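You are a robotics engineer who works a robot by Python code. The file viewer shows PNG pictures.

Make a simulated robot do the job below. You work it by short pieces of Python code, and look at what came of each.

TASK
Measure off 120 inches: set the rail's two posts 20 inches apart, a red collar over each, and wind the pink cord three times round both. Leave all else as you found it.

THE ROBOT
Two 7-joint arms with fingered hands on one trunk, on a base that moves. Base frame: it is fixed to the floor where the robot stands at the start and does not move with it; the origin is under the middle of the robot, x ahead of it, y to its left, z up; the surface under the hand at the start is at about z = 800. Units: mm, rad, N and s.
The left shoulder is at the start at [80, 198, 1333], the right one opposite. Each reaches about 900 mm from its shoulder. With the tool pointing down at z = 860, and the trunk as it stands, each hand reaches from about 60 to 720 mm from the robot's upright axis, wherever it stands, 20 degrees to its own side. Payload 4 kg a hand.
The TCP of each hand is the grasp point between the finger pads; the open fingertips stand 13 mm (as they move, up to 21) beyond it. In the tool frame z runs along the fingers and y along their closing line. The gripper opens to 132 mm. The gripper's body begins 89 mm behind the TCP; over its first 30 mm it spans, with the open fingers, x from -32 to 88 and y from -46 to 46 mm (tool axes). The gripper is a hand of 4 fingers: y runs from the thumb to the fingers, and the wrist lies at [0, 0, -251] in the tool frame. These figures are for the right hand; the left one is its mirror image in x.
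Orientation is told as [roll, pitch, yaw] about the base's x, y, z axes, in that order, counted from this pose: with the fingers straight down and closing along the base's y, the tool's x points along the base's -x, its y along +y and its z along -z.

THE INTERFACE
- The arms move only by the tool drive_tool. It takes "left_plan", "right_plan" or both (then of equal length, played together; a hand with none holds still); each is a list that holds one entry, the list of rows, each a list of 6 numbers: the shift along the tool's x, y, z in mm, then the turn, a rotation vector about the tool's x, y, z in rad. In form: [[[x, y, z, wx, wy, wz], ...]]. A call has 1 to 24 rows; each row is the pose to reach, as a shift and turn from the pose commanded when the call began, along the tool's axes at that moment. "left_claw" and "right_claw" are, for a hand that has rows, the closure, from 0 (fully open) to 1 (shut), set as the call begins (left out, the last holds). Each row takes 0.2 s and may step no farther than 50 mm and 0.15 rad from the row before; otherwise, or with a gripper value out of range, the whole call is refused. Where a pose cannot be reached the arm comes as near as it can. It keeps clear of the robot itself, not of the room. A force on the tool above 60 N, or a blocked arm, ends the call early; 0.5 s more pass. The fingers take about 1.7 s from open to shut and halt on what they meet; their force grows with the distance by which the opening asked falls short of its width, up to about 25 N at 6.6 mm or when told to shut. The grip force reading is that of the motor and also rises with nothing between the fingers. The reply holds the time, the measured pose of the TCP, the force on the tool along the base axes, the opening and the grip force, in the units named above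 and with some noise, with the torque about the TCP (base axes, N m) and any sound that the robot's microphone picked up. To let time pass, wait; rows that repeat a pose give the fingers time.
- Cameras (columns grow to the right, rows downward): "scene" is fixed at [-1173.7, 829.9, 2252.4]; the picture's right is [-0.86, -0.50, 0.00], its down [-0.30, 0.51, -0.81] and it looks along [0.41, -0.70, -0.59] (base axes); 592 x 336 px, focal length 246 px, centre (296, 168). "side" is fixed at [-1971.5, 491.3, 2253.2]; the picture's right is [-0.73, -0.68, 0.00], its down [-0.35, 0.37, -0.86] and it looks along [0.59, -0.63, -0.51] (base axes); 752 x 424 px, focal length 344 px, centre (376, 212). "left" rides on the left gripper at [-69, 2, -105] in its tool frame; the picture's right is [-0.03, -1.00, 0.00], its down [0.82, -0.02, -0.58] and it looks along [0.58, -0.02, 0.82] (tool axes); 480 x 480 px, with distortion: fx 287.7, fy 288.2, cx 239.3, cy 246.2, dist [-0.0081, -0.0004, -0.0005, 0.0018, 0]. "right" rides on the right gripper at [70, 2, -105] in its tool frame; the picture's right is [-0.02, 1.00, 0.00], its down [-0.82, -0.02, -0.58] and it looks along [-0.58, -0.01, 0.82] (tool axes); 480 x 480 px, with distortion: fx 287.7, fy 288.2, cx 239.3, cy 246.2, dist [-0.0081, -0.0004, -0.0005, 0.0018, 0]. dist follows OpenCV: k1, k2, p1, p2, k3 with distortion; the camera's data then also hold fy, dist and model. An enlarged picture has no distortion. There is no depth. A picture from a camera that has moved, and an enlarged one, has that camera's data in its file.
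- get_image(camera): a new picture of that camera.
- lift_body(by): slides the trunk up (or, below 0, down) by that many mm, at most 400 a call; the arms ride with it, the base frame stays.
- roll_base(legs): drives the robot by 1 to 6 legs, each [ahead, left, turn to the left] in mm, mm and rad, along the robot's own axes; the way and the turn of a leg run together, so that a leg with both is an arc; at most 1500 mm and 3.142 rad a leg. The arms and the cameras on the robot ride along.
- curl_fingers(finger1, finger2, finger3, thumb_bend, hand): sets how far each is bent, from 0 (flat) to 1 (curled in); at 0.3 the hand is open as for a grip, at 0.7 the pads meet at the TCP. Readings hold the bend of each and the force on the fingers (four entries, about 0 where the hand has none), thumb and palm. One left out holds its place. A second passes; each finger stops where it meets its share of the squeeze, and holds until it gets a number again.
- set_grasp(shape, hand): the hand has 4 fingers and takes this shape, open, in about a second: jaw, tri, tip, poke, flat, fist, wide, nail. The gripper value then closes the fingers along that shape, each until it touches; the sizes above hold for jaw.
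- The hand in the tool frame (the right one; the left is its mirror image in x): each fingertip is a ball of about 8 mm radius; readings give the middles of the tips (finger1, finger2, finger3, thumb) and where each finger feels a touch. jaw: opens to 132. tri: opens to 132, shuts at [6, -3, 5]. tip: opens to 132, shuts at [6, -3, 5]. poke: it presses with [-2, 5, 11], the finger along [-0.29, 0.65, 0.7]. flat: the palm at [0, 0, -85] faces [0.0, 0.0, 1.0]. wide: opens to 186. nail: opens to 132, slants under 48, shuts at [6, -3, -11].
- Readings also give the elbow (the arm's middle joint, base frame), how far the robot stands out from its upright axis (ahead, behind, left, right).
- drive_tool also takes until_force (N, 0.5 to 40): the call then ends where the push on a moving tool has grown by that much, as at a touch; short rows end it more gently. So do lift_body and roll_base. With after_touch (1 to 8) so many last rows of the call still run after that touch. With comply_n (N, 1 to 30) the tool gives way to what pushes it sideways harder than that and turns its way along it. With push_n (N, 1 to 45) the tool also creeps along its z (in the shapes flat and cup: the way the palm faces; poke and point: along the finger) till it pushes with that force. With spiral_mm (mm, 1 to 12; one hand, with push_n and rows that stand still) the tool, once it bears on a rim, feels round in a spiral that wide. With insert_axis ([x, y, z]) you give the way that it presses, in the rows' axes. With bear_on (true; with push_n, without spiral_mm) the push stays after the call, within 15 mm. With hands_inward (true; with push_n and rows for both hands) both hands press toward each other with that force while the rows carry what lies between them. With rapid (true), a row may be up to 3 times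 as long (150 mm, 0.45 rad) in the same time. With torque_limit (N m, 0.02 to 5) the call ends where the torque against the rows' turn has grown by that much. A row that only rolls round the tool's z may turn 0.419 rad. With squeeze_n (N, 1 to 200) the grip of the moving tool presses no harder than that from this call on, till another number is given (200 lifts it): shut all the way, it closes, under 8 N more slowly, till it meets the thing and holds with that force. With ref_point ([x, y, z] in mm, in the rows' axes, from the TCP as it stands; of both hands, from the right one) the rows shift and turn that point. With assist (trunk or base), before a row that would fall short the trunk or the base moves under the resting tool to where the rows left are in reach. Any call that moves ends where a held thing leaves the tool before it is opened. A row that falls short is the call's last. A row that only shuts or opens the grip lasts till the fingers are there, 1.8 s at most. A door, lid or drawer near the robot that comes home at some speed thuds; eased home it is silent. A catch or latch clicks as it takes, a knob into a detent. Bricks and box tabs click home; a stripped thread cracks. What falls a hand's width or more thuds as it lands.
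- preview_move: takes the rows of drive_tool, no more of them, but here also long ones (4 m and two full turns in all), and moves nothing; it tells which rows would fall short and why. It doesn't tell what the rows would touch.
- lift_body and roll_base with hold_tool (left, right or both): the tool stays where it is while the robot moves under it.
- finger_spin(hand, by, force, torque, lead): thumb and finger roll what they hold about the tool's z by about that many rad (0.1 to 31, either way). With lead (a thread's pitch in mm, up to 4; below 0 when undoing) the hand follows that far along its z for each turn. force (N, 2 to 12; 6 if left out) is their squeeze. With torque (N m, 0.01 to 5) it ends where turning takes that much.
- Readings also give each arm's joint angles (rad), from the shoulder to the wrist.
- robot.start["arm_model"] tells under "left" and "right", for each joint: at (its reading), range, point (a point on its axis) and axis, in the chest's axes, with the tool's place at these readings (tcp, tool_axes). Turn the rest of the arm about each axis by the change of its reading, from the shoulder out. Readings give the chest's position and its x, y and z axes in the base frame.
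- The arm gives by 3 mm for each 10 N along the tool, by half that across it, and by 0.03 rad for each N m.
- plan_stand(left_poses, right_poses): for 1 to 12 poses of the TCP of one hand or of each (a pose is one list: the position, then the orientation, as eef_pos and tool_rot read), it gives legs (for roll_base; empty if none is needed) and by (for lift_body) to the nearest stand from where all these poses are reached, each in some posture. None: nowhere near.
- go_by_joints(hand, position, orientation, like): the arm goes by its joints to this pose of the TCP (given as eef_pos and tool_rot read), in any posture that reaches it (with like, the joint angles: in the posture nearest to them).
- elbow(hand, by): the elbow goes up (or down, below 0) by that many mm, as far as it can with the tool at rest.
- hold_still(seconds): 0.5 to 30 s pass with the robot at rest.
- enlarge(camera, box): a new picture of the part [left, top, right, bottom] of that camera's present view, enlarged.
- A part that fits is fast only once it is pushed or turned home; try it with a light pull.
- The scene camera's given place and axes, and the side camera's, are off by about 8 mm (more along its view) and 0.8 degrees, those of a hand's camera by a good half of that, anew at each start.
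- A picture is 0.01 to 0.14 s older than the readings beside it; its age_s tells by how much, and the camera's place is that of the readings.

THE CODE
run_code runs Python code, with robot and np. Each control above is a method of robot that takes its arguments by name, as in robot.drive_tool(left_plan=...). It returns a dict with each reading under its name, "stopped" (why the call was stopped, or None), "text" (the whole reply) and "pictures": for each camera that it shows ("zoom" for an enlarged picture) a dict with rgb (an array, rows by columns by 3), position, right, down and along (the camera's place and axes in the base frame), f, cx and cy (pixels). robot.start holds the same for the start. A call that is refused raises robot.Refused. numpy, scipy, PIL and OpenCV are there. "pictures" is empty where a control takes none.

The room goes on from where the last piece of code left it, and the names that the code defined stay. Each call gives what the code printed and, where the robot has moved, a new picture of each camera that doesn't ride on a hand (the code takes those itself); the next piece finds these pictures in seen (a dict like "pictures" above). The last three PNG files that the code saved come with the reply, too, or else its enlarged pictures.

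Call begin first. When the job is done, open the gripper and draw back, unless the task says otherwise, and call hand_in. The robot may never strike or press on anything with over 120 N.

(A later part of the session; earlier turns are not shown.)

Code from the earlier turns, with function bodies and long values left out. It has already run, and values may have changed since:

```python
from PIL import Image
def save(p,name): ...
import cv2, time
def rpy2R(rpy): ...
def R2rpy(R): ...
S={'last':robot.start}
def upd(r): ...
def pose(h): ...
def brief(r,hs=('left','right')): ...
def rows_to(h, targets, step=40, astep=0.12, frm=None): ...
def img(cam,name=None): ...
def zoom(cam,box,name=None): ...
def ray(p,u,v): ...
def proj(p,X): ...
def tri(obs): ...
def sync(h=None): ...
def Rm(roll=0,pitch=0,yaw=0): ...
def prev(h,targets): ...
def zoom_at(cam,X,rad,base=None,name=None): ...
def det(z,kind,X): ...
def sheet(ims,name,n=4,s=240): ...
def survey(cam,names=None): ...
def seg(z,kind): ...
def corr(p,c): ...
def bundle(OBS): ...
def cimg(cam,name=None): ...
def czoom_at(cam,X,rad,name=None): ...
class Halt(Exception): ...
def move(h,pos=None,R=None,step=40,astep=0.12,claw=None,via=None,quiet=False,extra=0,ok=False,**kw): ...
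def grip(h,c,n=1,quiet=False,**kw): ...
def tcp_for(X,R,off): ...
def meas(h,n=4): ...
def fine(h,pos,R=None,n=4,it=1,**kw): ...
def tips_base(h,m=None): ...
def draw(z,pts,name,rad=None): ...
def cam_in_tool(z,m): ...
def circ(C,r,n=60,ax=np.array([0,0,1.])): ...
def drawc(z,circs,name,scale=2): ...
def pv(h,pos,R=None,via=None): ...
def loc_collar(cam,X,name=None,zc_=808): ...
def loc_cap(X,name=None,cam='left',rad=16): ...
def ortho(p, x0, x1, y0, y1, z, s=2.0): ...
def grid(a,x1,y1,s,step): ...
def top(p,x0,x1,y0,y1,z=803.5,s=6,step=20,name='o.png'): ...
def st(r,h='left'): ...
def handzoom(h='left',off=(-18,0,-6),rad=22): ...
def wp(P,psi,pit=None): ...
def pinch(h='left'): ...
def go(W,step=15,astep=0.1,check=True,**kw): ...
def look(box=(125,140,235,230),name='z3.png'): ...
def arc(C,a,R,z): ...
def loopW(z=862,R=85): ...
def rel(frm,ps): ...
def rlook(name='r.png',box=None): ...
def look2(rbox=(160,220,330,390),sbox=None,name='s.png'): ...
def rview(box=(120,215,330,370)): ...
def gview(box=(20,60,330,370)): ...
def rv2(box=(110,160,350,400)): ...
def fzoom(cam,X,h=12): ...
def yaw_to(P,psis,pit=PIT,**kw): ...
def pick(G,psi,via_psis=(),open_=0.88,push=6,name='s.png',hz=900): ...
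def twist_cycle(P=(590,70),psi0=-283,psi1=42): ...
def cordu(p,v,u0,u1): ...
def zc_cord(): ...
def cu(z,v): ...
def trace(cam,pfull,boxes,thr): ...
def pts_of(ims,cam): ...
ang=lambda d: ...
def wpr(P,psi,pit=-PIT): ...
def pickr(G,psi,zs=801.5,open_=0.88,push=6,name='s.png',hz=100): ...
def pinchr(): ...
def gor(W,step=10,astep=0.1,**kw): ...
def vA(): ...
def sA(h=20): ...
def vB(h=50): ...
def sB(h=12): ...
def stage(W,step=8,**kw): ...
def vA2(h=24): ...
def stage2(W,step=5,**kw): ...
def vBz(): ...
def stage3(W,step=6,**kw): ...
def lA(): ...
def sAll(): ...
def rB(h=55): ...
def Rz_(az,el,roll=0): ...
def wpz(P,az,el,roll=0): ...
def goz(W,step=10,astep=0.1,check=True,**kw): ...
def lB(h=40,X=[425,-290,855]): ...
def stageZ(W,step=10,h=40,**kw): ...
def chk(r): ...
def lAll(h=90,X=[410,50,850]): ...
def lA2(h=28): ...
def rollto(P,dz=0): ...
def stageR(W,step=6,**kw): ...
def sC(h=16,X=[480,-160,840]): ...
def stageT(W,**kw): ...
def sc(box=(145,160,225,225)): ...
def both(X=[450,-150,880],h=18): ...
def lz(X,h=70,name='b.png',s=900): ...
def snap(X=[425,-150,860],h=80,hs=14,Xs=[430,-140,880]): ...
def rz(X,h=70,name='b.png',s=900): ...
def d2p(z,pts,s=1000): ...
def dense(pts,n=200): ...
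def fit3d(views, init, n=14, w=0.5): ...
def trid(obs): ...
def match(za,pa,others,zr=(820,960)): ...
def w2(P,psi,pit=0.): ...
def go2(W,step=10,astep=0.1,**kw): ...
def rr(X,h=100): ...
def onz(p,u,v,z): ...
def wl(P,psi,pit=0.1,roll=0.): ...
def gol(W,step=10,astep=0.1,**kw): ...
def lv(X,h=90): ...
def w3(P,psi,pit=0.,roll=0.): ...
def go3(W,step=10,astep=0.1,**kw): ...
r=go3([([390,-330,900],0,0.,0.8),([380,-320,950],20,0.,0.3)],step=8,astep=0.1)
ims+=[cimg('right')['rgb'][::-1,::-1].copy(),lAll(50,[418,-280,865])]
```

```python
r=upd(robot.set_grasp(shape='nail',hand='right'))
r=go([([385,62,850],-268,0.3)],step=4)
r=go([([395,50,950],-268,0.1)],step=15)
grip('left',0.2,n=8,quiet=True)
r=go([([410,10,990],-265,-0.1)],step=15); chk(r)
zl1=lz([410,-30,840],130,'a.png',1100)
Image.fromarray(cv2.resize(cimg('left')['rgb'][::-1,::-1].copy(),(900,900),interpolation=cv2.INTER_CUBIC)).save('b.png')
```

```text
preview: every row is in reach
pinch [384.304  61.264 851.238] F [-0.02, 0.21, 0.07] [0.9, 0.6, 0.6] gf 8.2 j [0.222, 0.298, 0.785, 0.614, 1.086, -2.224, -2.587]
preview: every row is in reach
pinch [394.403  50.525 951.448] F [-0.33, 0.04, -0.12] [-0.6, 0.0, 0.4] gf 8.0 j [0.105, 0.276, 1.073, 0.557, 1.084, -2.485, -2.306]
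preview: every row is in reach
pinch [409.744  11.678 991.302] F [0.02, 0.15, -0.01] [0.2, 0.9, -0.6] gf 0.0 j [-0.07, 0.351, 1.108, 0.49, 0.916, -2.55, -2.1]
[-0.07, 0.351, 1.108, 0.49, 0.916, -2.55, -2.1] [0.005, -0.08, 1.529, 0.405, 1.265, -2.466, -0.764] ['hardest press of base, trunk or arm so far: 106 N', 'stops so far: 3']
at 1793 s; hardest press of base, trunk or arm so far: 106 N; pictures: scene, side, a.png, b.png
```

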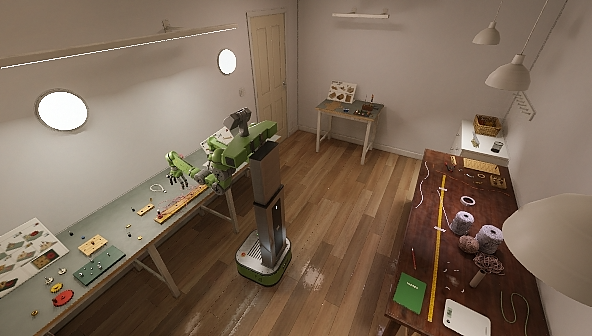

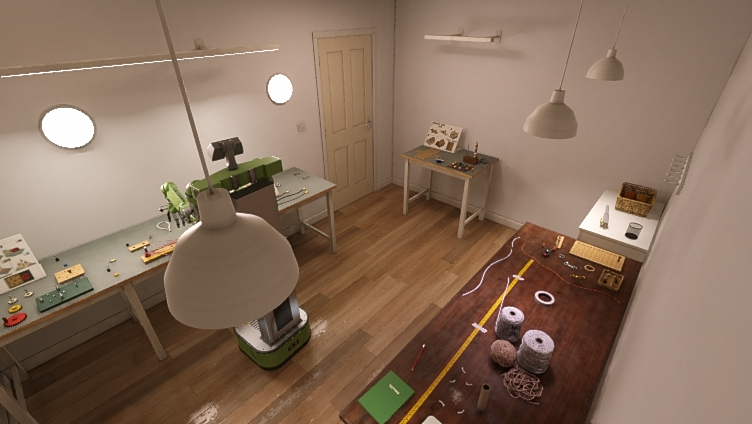

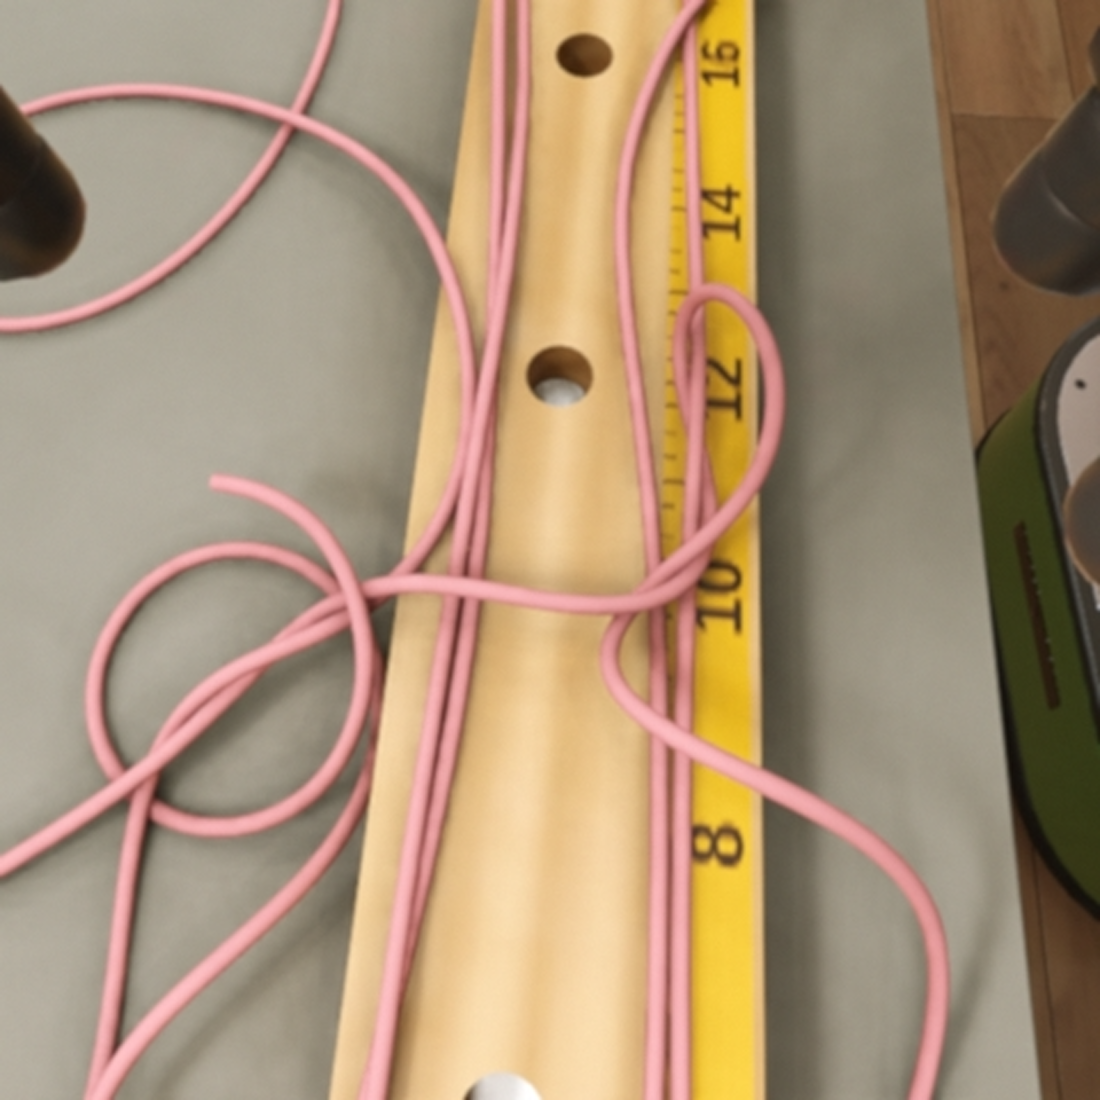

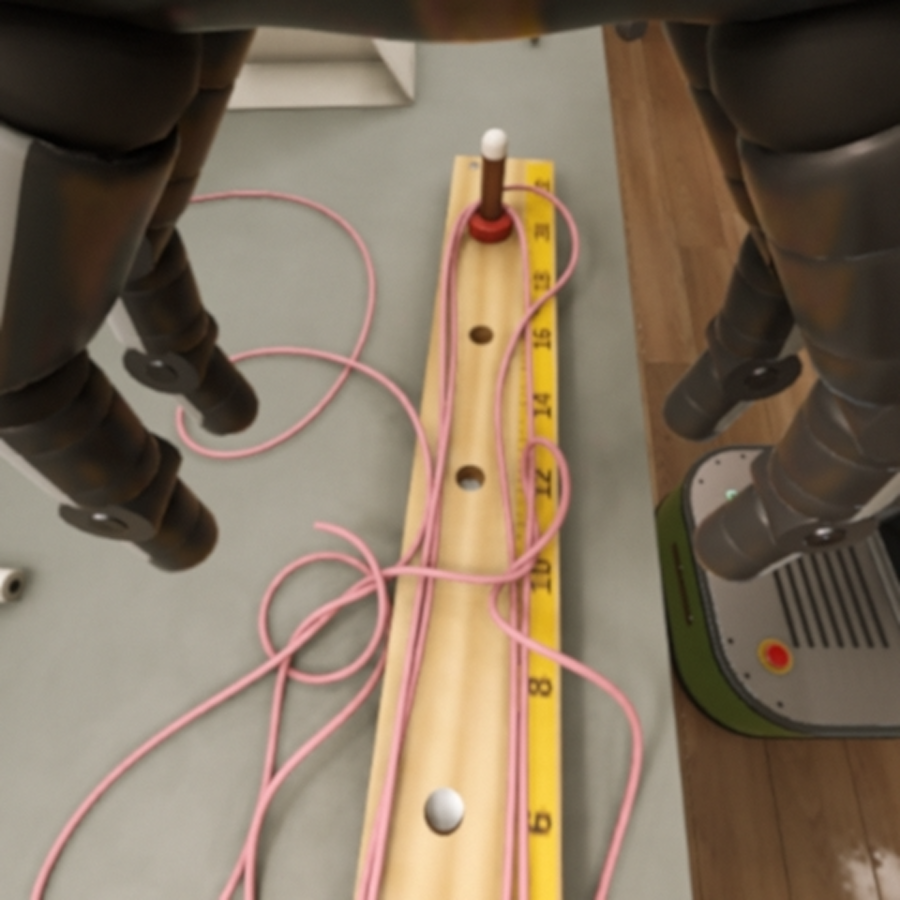

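```python
r=go3([([380,-400,1000],80,-0.1,0.)],step=20,astep=0.14)
r=upd(robot.roll_base(legs=[[110,0,-0.05]])); sync(); print(r['robot x, y, heading'],pinch(),pinchr()); chk(r)
r=go([([540,70,950],-230,0.0)],step=20); chk(r)
p=cimg('left'); top(p,420,660,-100,180,z=804,s=4,step=20,name='a.png')
```

```text
preview: every row is in reach
hook [ 379.5 -399.9 1000.4] F [-0.04, -0.46, 0.11] j [0.103, -0.098, 1.51, 0.646, 1.312, -2.759, -1.719]
[-62.8, -241.1, 0.053] [533.125  -9.798 991.072] [ 474.766 -453.938 1004.894]
[-0.07, 0.346, 1.101, 0.501, 0.911, -2.539, -2.107] [0.103, -0.096, 1.517, 0.635, 1.314, -2.765, -1.712] ['hardest press of base, trunk or arm so far: 106 N', 'stops so far: 3']
preview: every row is in reach
pinch [539.464  71.127 948.527] F [0.66, 0.37, -0.29] [0.2, -0.5, 0.4] gf 0.3 j [0.131, 0.466, 0.939, 0.408, 0.838, -2.286, -1.798]
[0.131, 0.466, 0.939, 0.408, 0.838, -2.286, -1.798] [0.103, -0.094, 1.515, 0.635, 1.314, -2.765, -1.712] ['hardest press of base, trunk or arm so far: 106 N', 'stops so far: 3']
at 1799 s; hardest press of base, trunk or arm so far: 106 N; pictures: scene, side, a.png
```

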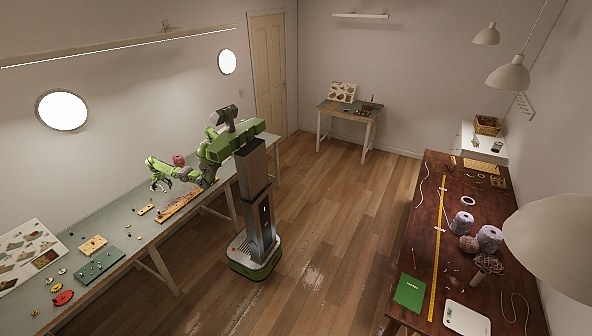

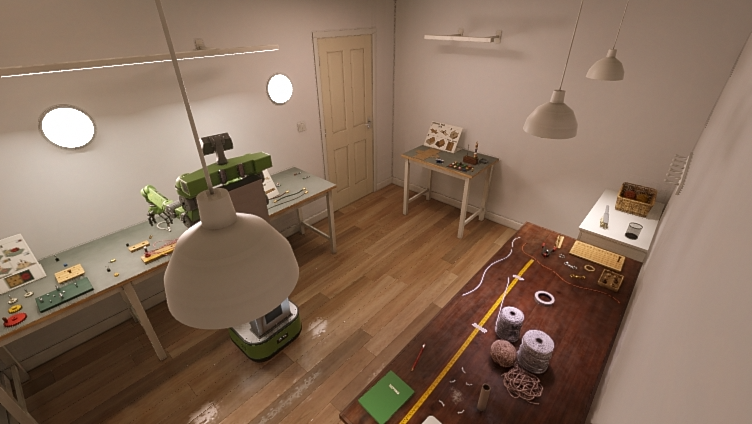

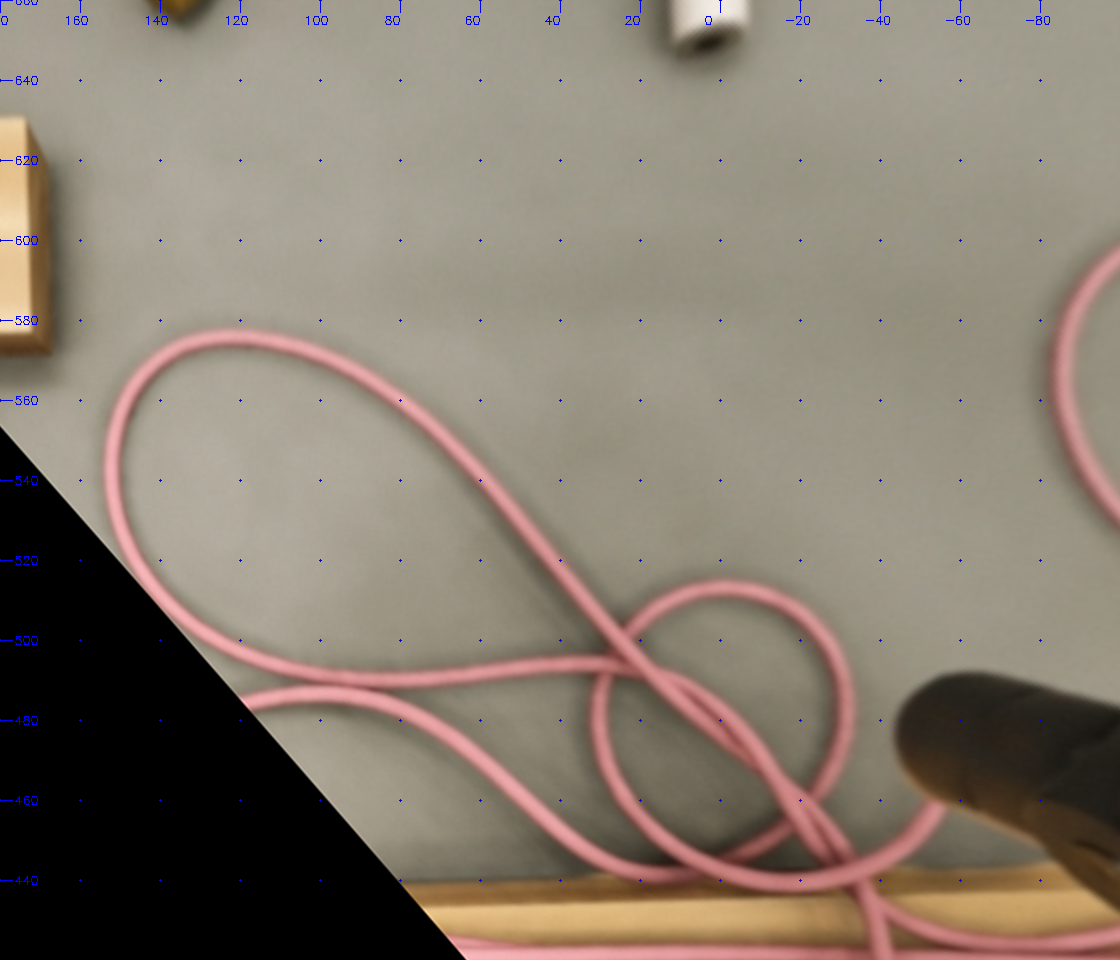

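```python
r=go3([([400,-440,1000],80,-0.1,0.)],step=20,astep=0.14); chk(r)
pick([576,120],-270); chk(S['last'])
```

```text
preview: right hand would fall short: row 1 (row 1: joint 3, 6 at its end (1 is at the shoulder); short by 39.0 mm and 0.017 rad; the last pose is in reach with the trunk moved by 50.0 mm; with assist the robot looks for a place from which the rows are in reach)
Traceback (most recent call last):
  File "code261", line 1, in <module>
    r=go3([([400,-440,1000],80,-0.1,0.)],step=20,astep=0.14); chk(r)
  File "code253", line 5, in go3
    assert pv('right',T[-1][0],T[-1][1],via=T[:-1])
           ~~^^^^^^^^^^^^^^^^^^^^^^^^^^^^^^^^^^^^^^
AssertionError
at 1799 s; hardest press of base, trunk or arm so far: 106 N; pictures: scene, side
```

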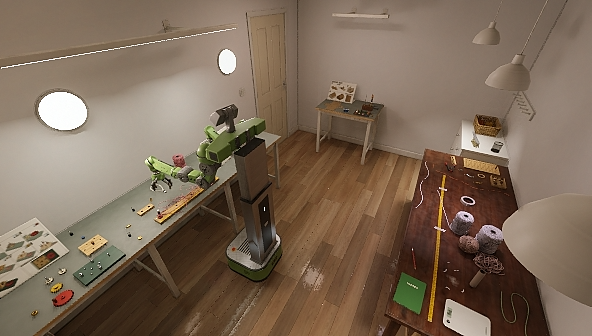

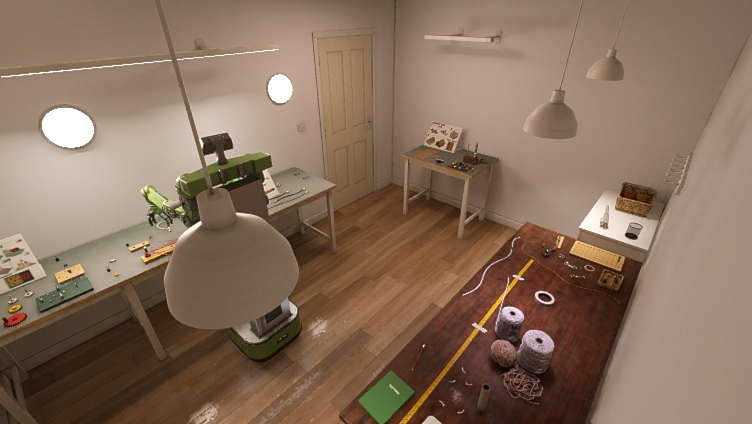

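```python
r=go3([([440,-470,970],80,-0.1,0.),([340,-740,960],50,-0.1,0.)],step=25,astep=0.14); chk(r)
pick([576,120],-270); chk(S['last'])
```

```text
preview: every row is in reach
hook [ 339.2 -739.5  961.4] F [0.12, -0.03, 0.06] j [0.929, -0.155, 1.414, 0.738, 1.265, -2.702, -2.122]
[0.131, 0.464, 0.929, 0.415, 0.829, -2.274, -1.806] [0.929, -0.155, 1.414, 0.738, 1.265, -2.702, -2.122] ['hardest press of base, trunk or arm so far: 106 N', 'stops so far: 3']
preview: every row is in reach
t 1809.6 None pos [574.4, 98.6, 799.6] F [0.2, -1.2, 4.0] [0.29, -0.1, 0.77] w 16.4 gf 0.1 ff [0.8, 0.0, 0.1, 0.1, 1.9, 0.0] tips [-18.3, 15.8, -10.7] [-17.8, -16.1, -11.6]
t 1813.0 None pos [574.2, 98.3, 799.4] F [-1.6, 0.1, 7.3] [-0.71, 0.06, 6.23] w 0.0 gf 5.0 ff [3.5, 0.1, 0.0, 0.0, 3.1, 0.0] tips [-18.1, 7.3, -10.7] [-18.1, -7.7, -10.9]
t 1818.0 None pos [575.4, 101.3, 836.0] F [0.1, 0.5, 0.4] [0.13, -0.15, -0.22] w 0.0 gf 11.4 ff [0.1, 0.0, 0.0, 0.0, 0.0, 0.1] tips [-18.3, 6.3, -9.7] [-18.0, -6.7, -10.9]
[0.264, 0.876, 0.197, 0.426, 0.754, -1.878, -2.862]
[0.264, 0.876, 0.197, 0.426, 0.754, -1.878, -2.862] [0.929, -0.164, 1.473, 0.681, 1.248, -2.683, -2.14] ['hardest press of base, trunk or arm so far: 106 N', 'stops so far: 3']
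at 1818 s; hardest press of base, trunk or arm so far: 106 N; pictures: scene, side, s.png
```

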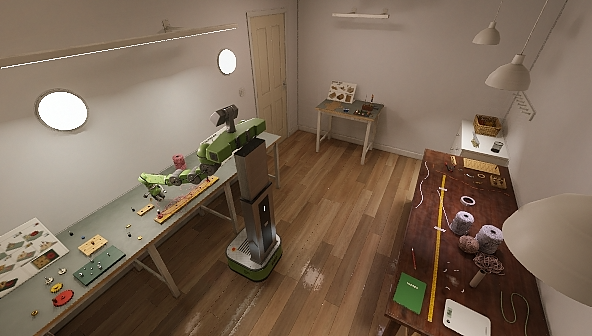

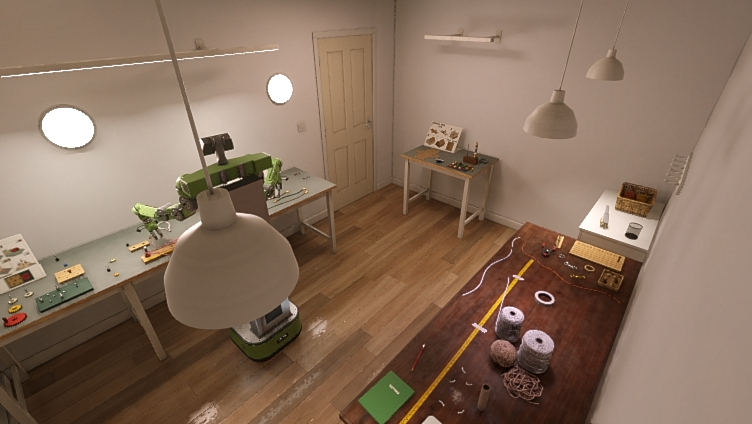

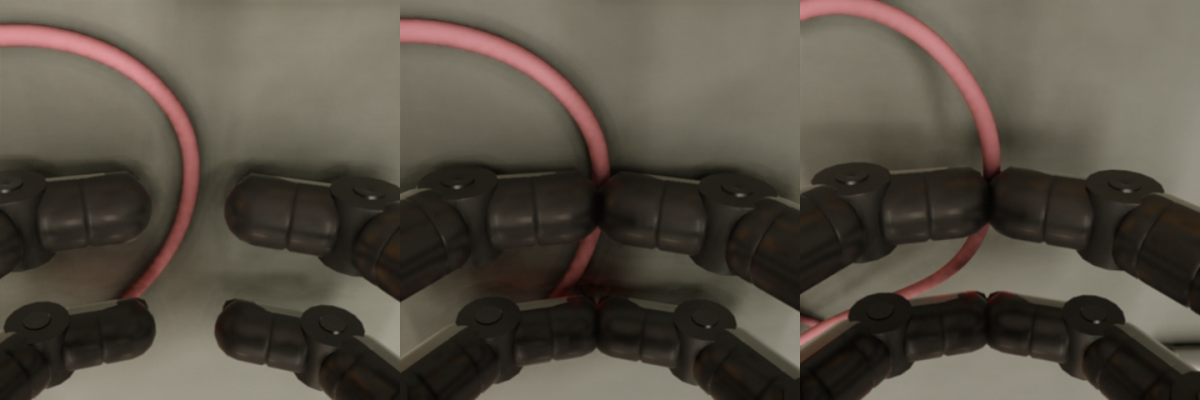

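```python
r=go([([555,95,900],-240)],step=10)
r=upd(robot.lift_body(by=125)); sync(); print(pinch(),r['chest position'])
r=upd(robot.roll_base(legs=[[-80,-30,0]])); sync(); print(pinch(),r['robot x, y, heading'])
ims=[sC(16,[430,-30,880])]
r=go([([430,0,1090],-200)],step=8); chk(r)
ims+=[sC(16,[430,-30,880]),lAll(100,[410,-40,840]),sB(10)]
sheet(ims,'a.png',2,700)
```

```text
preview: every row is in reach
pinch [554.421  95.797 901.168] F [-0.15, -0.21, 0.24] [-0.2, -0.4, 0.5] gf 11.4 j [0.234, 0.525, 0.654, 0.595, 0.909, -2.154, -2.131]
[ 554.121   95.597 1024.068] [-60.5, -246.6, 1420.6]
[ 470.724   58.406 1028.713] [-145.1, -280.6, 0.054]
preview: every row is in reach
pinch [ 436.526    2.314 1086.679] F [-0.33, -0.14, 0.27] [0.3, -0.6, -0.3] gf 11.1 j [0.127, 0.171, 1.159, 0.641, 0.944, -2.327, -1.213]
[0.127, 0.171, 1.159, 0.641, 0.944, -2.327, -1.213] [0.929, -0.168, 1.508, 0.646, 1.239, -2.672, -2.149] ['hardest press of base, trunk or arm so far: 106 N', 'stops so far: 3']
at 1828 s; hardest press of base, trunk or arm so far: 106 N; pictures: scene, side, a.png
```

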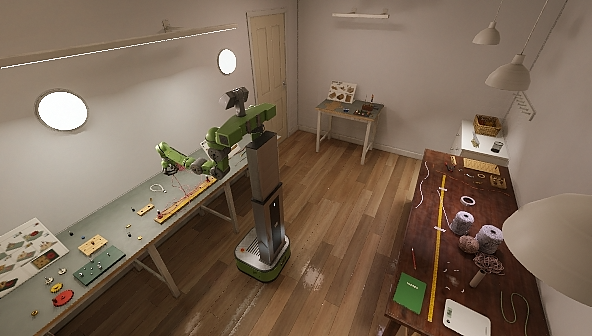

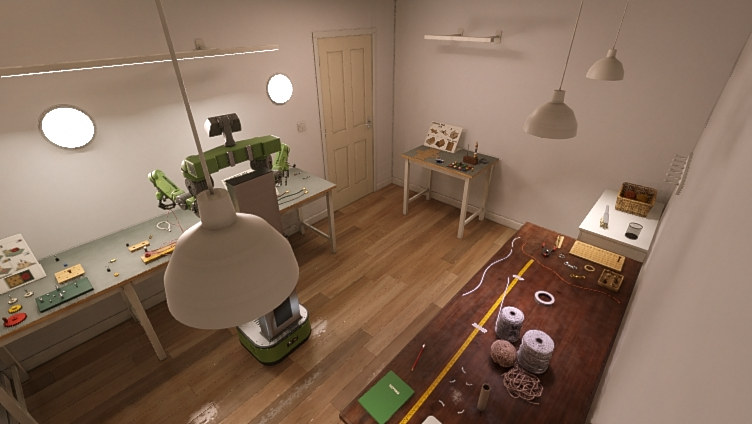

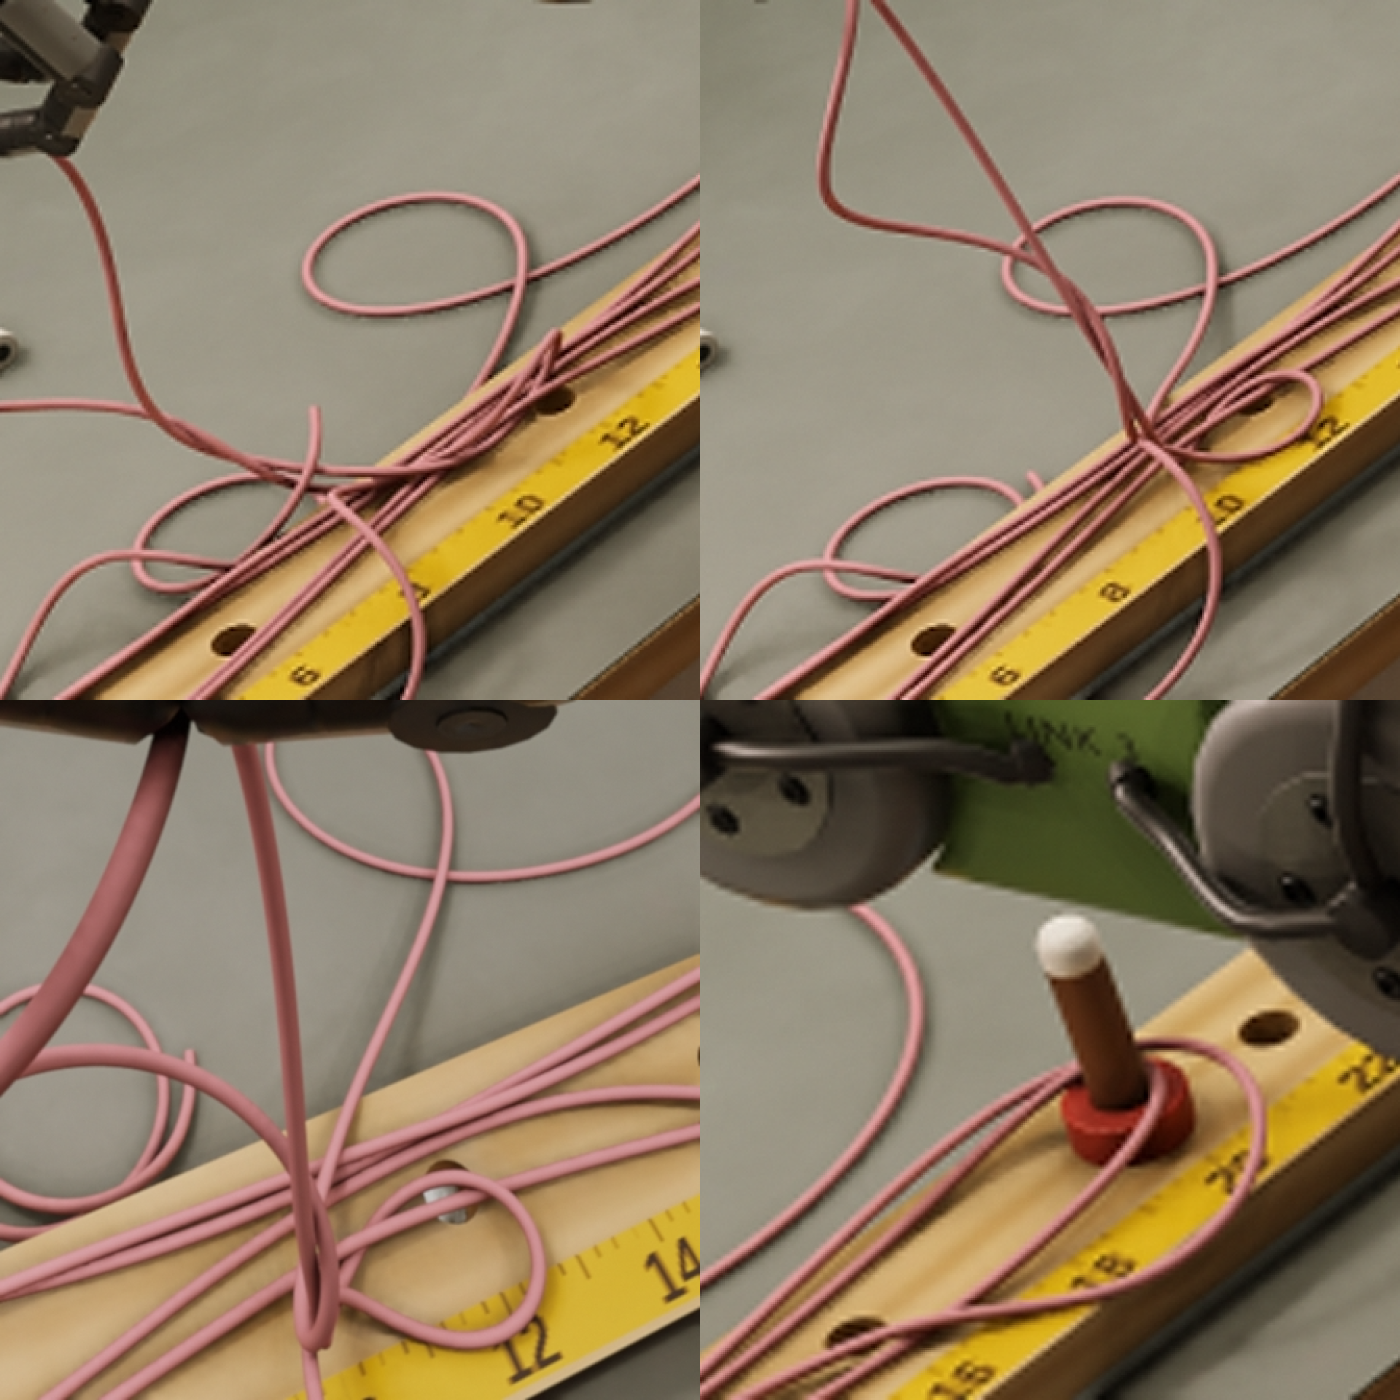

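```python
ims=[]
for psi in (-120,-40,40):
    r=go([([430,-10,1095],psi)],step=8,astep=0.1); ims+=[sC(18,[410,0,900])]
chk(r)
ims+=[sA(10)]
sheet(ims,'a.png',2,700)
```

```text
preview: every row is in reach
pinch [ 435.833   -6.77  1092.488] F [-0.13, -0.29, -0.52] [0.1, -0.6, 0.4] gf 11.0 j [0.051, 0.168, 1.342, 0.375, 0.67, -2.246, 0.14]
preview: every row is in reach
pinch [ 436.179   -6.624 1090.658] F [-0.01, -0.14, -0.17] [0.0, -0.5, -0.4] gf 11.3 j [0.056, 0.365, 1.34, 0.091, 0.829, -2.459, 1.677]
preview: left hand would fall short: row 1 (row 1: joint 4, 7 at its end (1 is at the shoulder); short by 2.0 mm and 0.07 rad; another posture of the arm reaches the last pose; with assist the robot looks for a place from which the rows are in reach)
Traceback (most recent call last):
  File "code264", line 3, in <module>
    r=go([([430,-10,1095],psi)],step=8,astep=0.1); ims+=[sC(18,[410,0,900])]
  File "code64", line 13, in go
    assert pv('left',T[-1][0],T[-1][1],via=T[:-1])
           ~~^^^^^^^^^^^^^^^^^^^^^^^^^^^^^^^^^^^^^
AssertionError
at 1837 s; hardest press of base, trunk or arm so far: 106 N; pictures: scene, side, 2861_zoom.png, 2865_zoom.png
```

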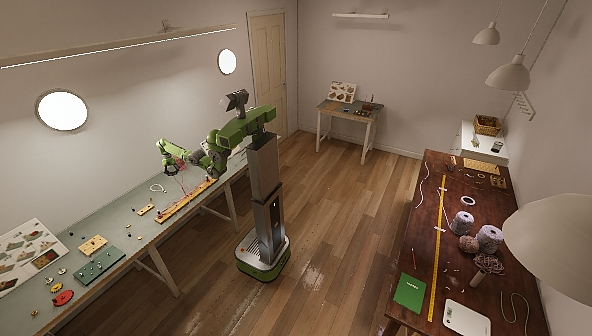

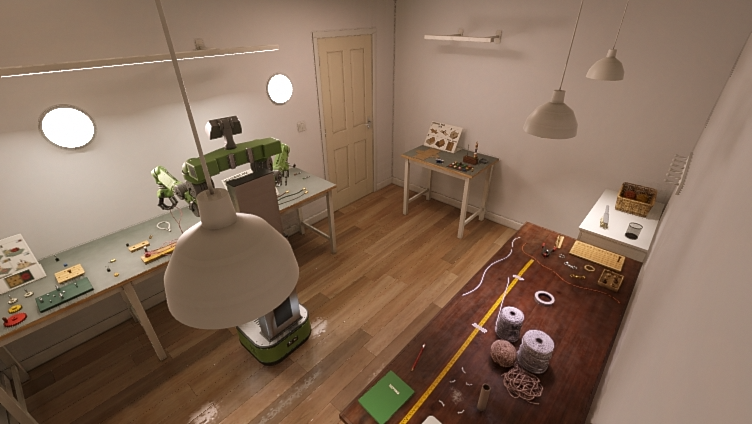

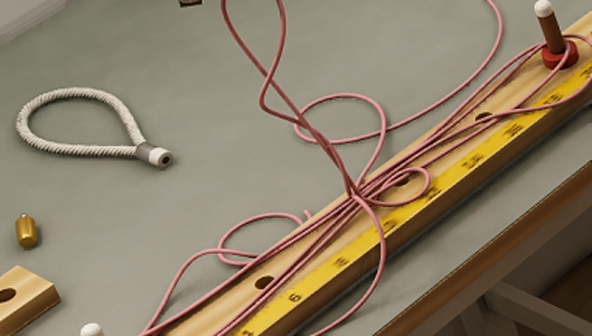

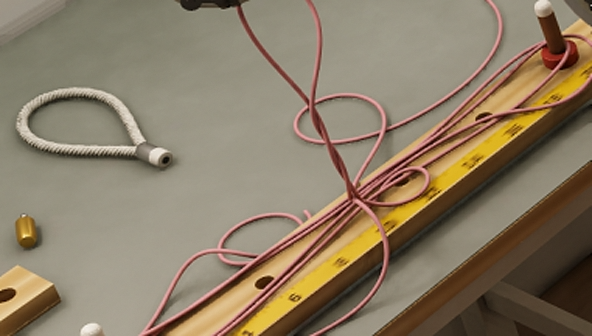

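```python
r=go([([430,-10,1100],30)],step=8,astep=0.1); chk(r)
sheet([sC(9,[410,-40,880]),sC(18,[410,0,900])],'a.png',2,800)
```

```text
preview: every row is in reach
pinch [ 435.974   -7.853 1097.038] F [-0.06, -0.08, 0.4] [0.0, 1.0, -0.6] gf 11.2 j [0.103, 0.417, 1.339, 0.019, 1.045, -2.498, 2.939]
[0.103, 0.417, 1.339, 0.019, 1.045, -2.498, 2.939] [0.93, -0.166, 1.58, 0.576, 1.251, -2.686, -2.138] ['hardest press of base, trunk or arm so far: 106 N', 'stops so far: 3']
at 1840 s; hardest press of base, trunk or arm so far: 106 N; pictures: scene, side, a.png
```

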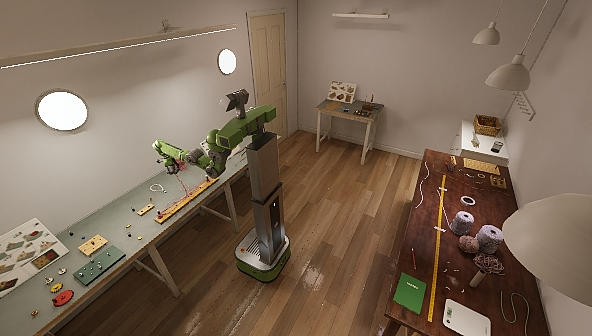

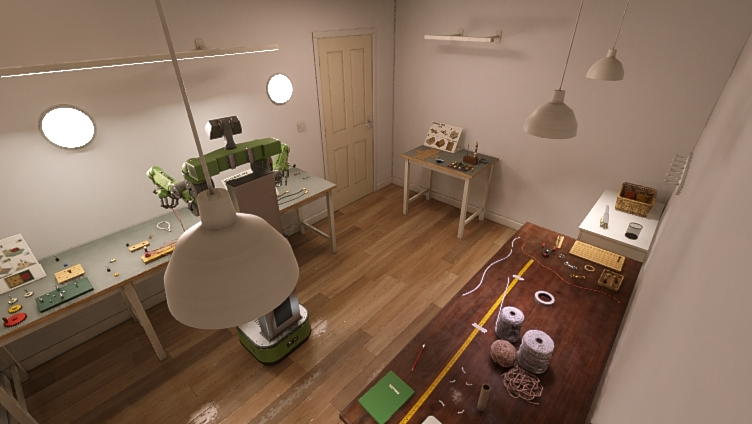

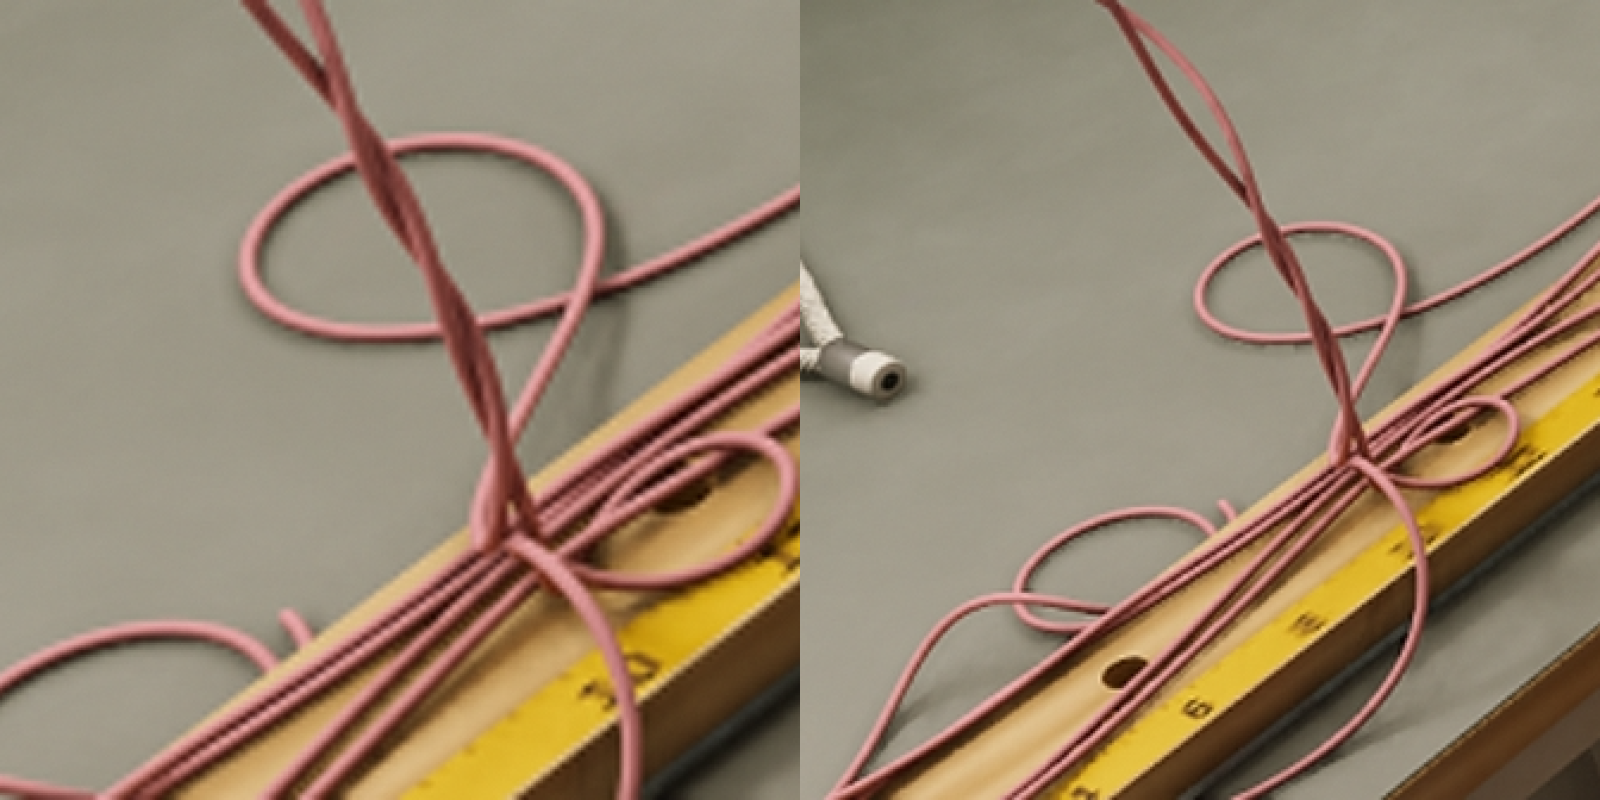

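```python
ims=[]
for P,psi in (([370,-70,1110],10),([340,-170,1085],0)):
    r=go([(P,psi,0.05)],step=8,astep=0.1,until_force=3); chk(r); ims+=[sC(14,[400,-60,880]),sA(10)]
sheet(ims,'a.png',2,700)
```

```text
preview: every row is in reach
pinch [ 374.842  -67.184 1108.074] F [-0.02, -0.32, 0.45] [-0.4, -0.7, -0.3] gf 11.4 j [-0.03, -0.126, 1.682, 0.407, 1.18, -2.723, 2.894]
[-0.03, -0.126, 1.682, 0.407, 1.18, -2.723, 2.894] [0.929, -0.162, 1.578, 0.576, 1.25, -2.686, -2.138] ['hardest press of base, trunk or arm so far: 106 N', 'stops so far: 3']
preview: every row is in reach
pinch [ 345.957 -167.177 1083.066] F [-0.18, 0.0, -0.03] [0.5, 0.2, -0.8] gf 11.7 j [-0.265, -0.283, 1.682, 0.553, 1.143, -2.681, 2.923]
[-0.265, -0.283, 1.682, 0.553, 1.143, -2.681, 2.923] [0.929, -0.164, 1.578, 0.576, 1.25, -2.686, -2.136] ['hardest press of base, trunk or arm so far: 106 N', 'stops so far: 3']
at 1849 s; hardest press of base, trunk or arm so far: 106 N; pictures: scene, side, a.png
```

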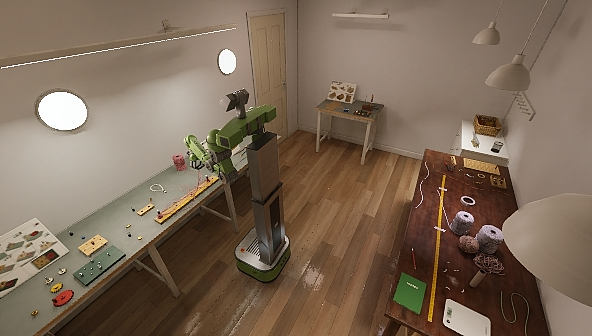

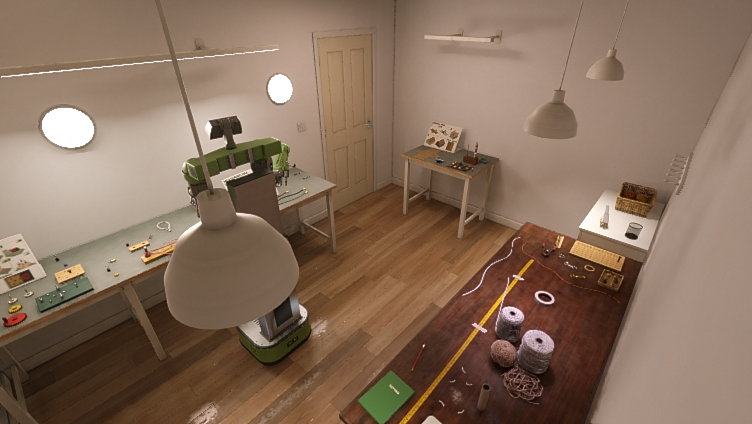

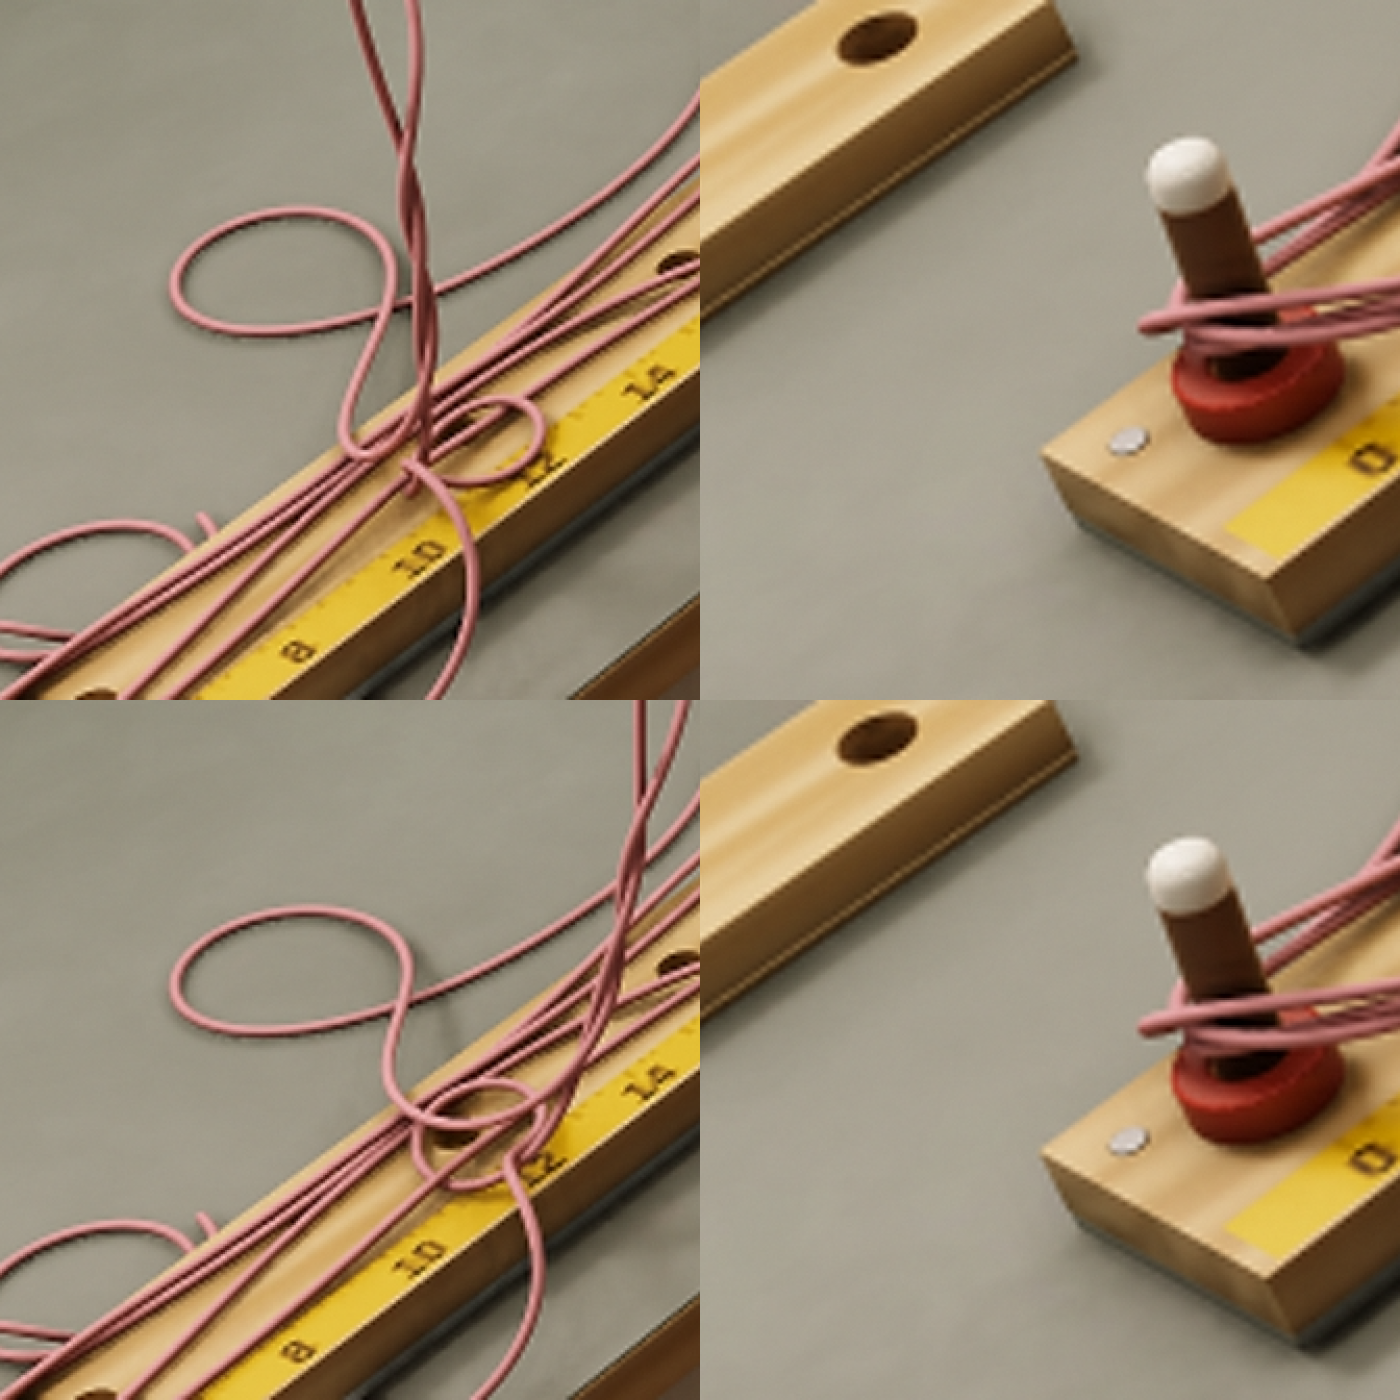

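```python
ims=[]
r=upd(robot.roll_base(legs=[[-20,-90,0]],hold_tool='left')); sync(); print(pinch(),r['robot x, y, heading']); chk(r)
for P,psi in (([342,-270,1020],0),([342,-350,950],0)):
    r=go([(P,psi,0.0)],step=8,astep=0.1,until_force=3); chk(r); ims+=[sC(14,[400,-100,880]),sA(10)]
sheet(ims,'a.png',2,700)
```

```text
[ 345.355 -166.332 1080.967] [-158.1, -371.2, 0.055]
[-0.047, -0.244, 1.648, 0.552, 1.141, -2.691, 2.704] [0.929, -0.164, 1.58, 0.576, 1.25, -2.686, -2.136] ['hardest press of base, trunk or arm so far: 106 N', 'stops so far: 3']
preview: every row is in reach
pinch [ 342.404 -270.477 1020.882] F [0.16, 0.22, -0.24] [0.1, 0.7, 0.0] gf 11.2 j [-0.295, -0.293, 1.466, 0.7, 0.902, -2.389, 2.71]
[-0.295, -0.293, 1.466, 0.7, 0.902, -2.389, 2.71] [0.929, -0.164, 1.58, 0.576, 1.25, -2.686, -2.136] ['hardest press of base, trunk or arm so far: 106 N', 'stops so far: 3']
preview: every row is in reach
pinch [ 342.304 -351.777  951.282] F [0.11, -0.14, 0.03] [1.2, -0.3, 0.4] gf 11.5 j [-0.468, -0.14, 1.218, 0.634, 0.728, -2.121, 2.712]
[-0.468, -0.14, 1.218, 0.634, 0.728, -2.121, 2.712] [0.927, -0.164, 1.58, 0.576, 1.25, -2.686, -2.136] ['hardest press of base, trunk or arm so far: 106 N', 'stops so far: 3']
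at 1861 s; hardest press of base, trunk or arm so far: 106 N; pictures: scene, side, a.png
```

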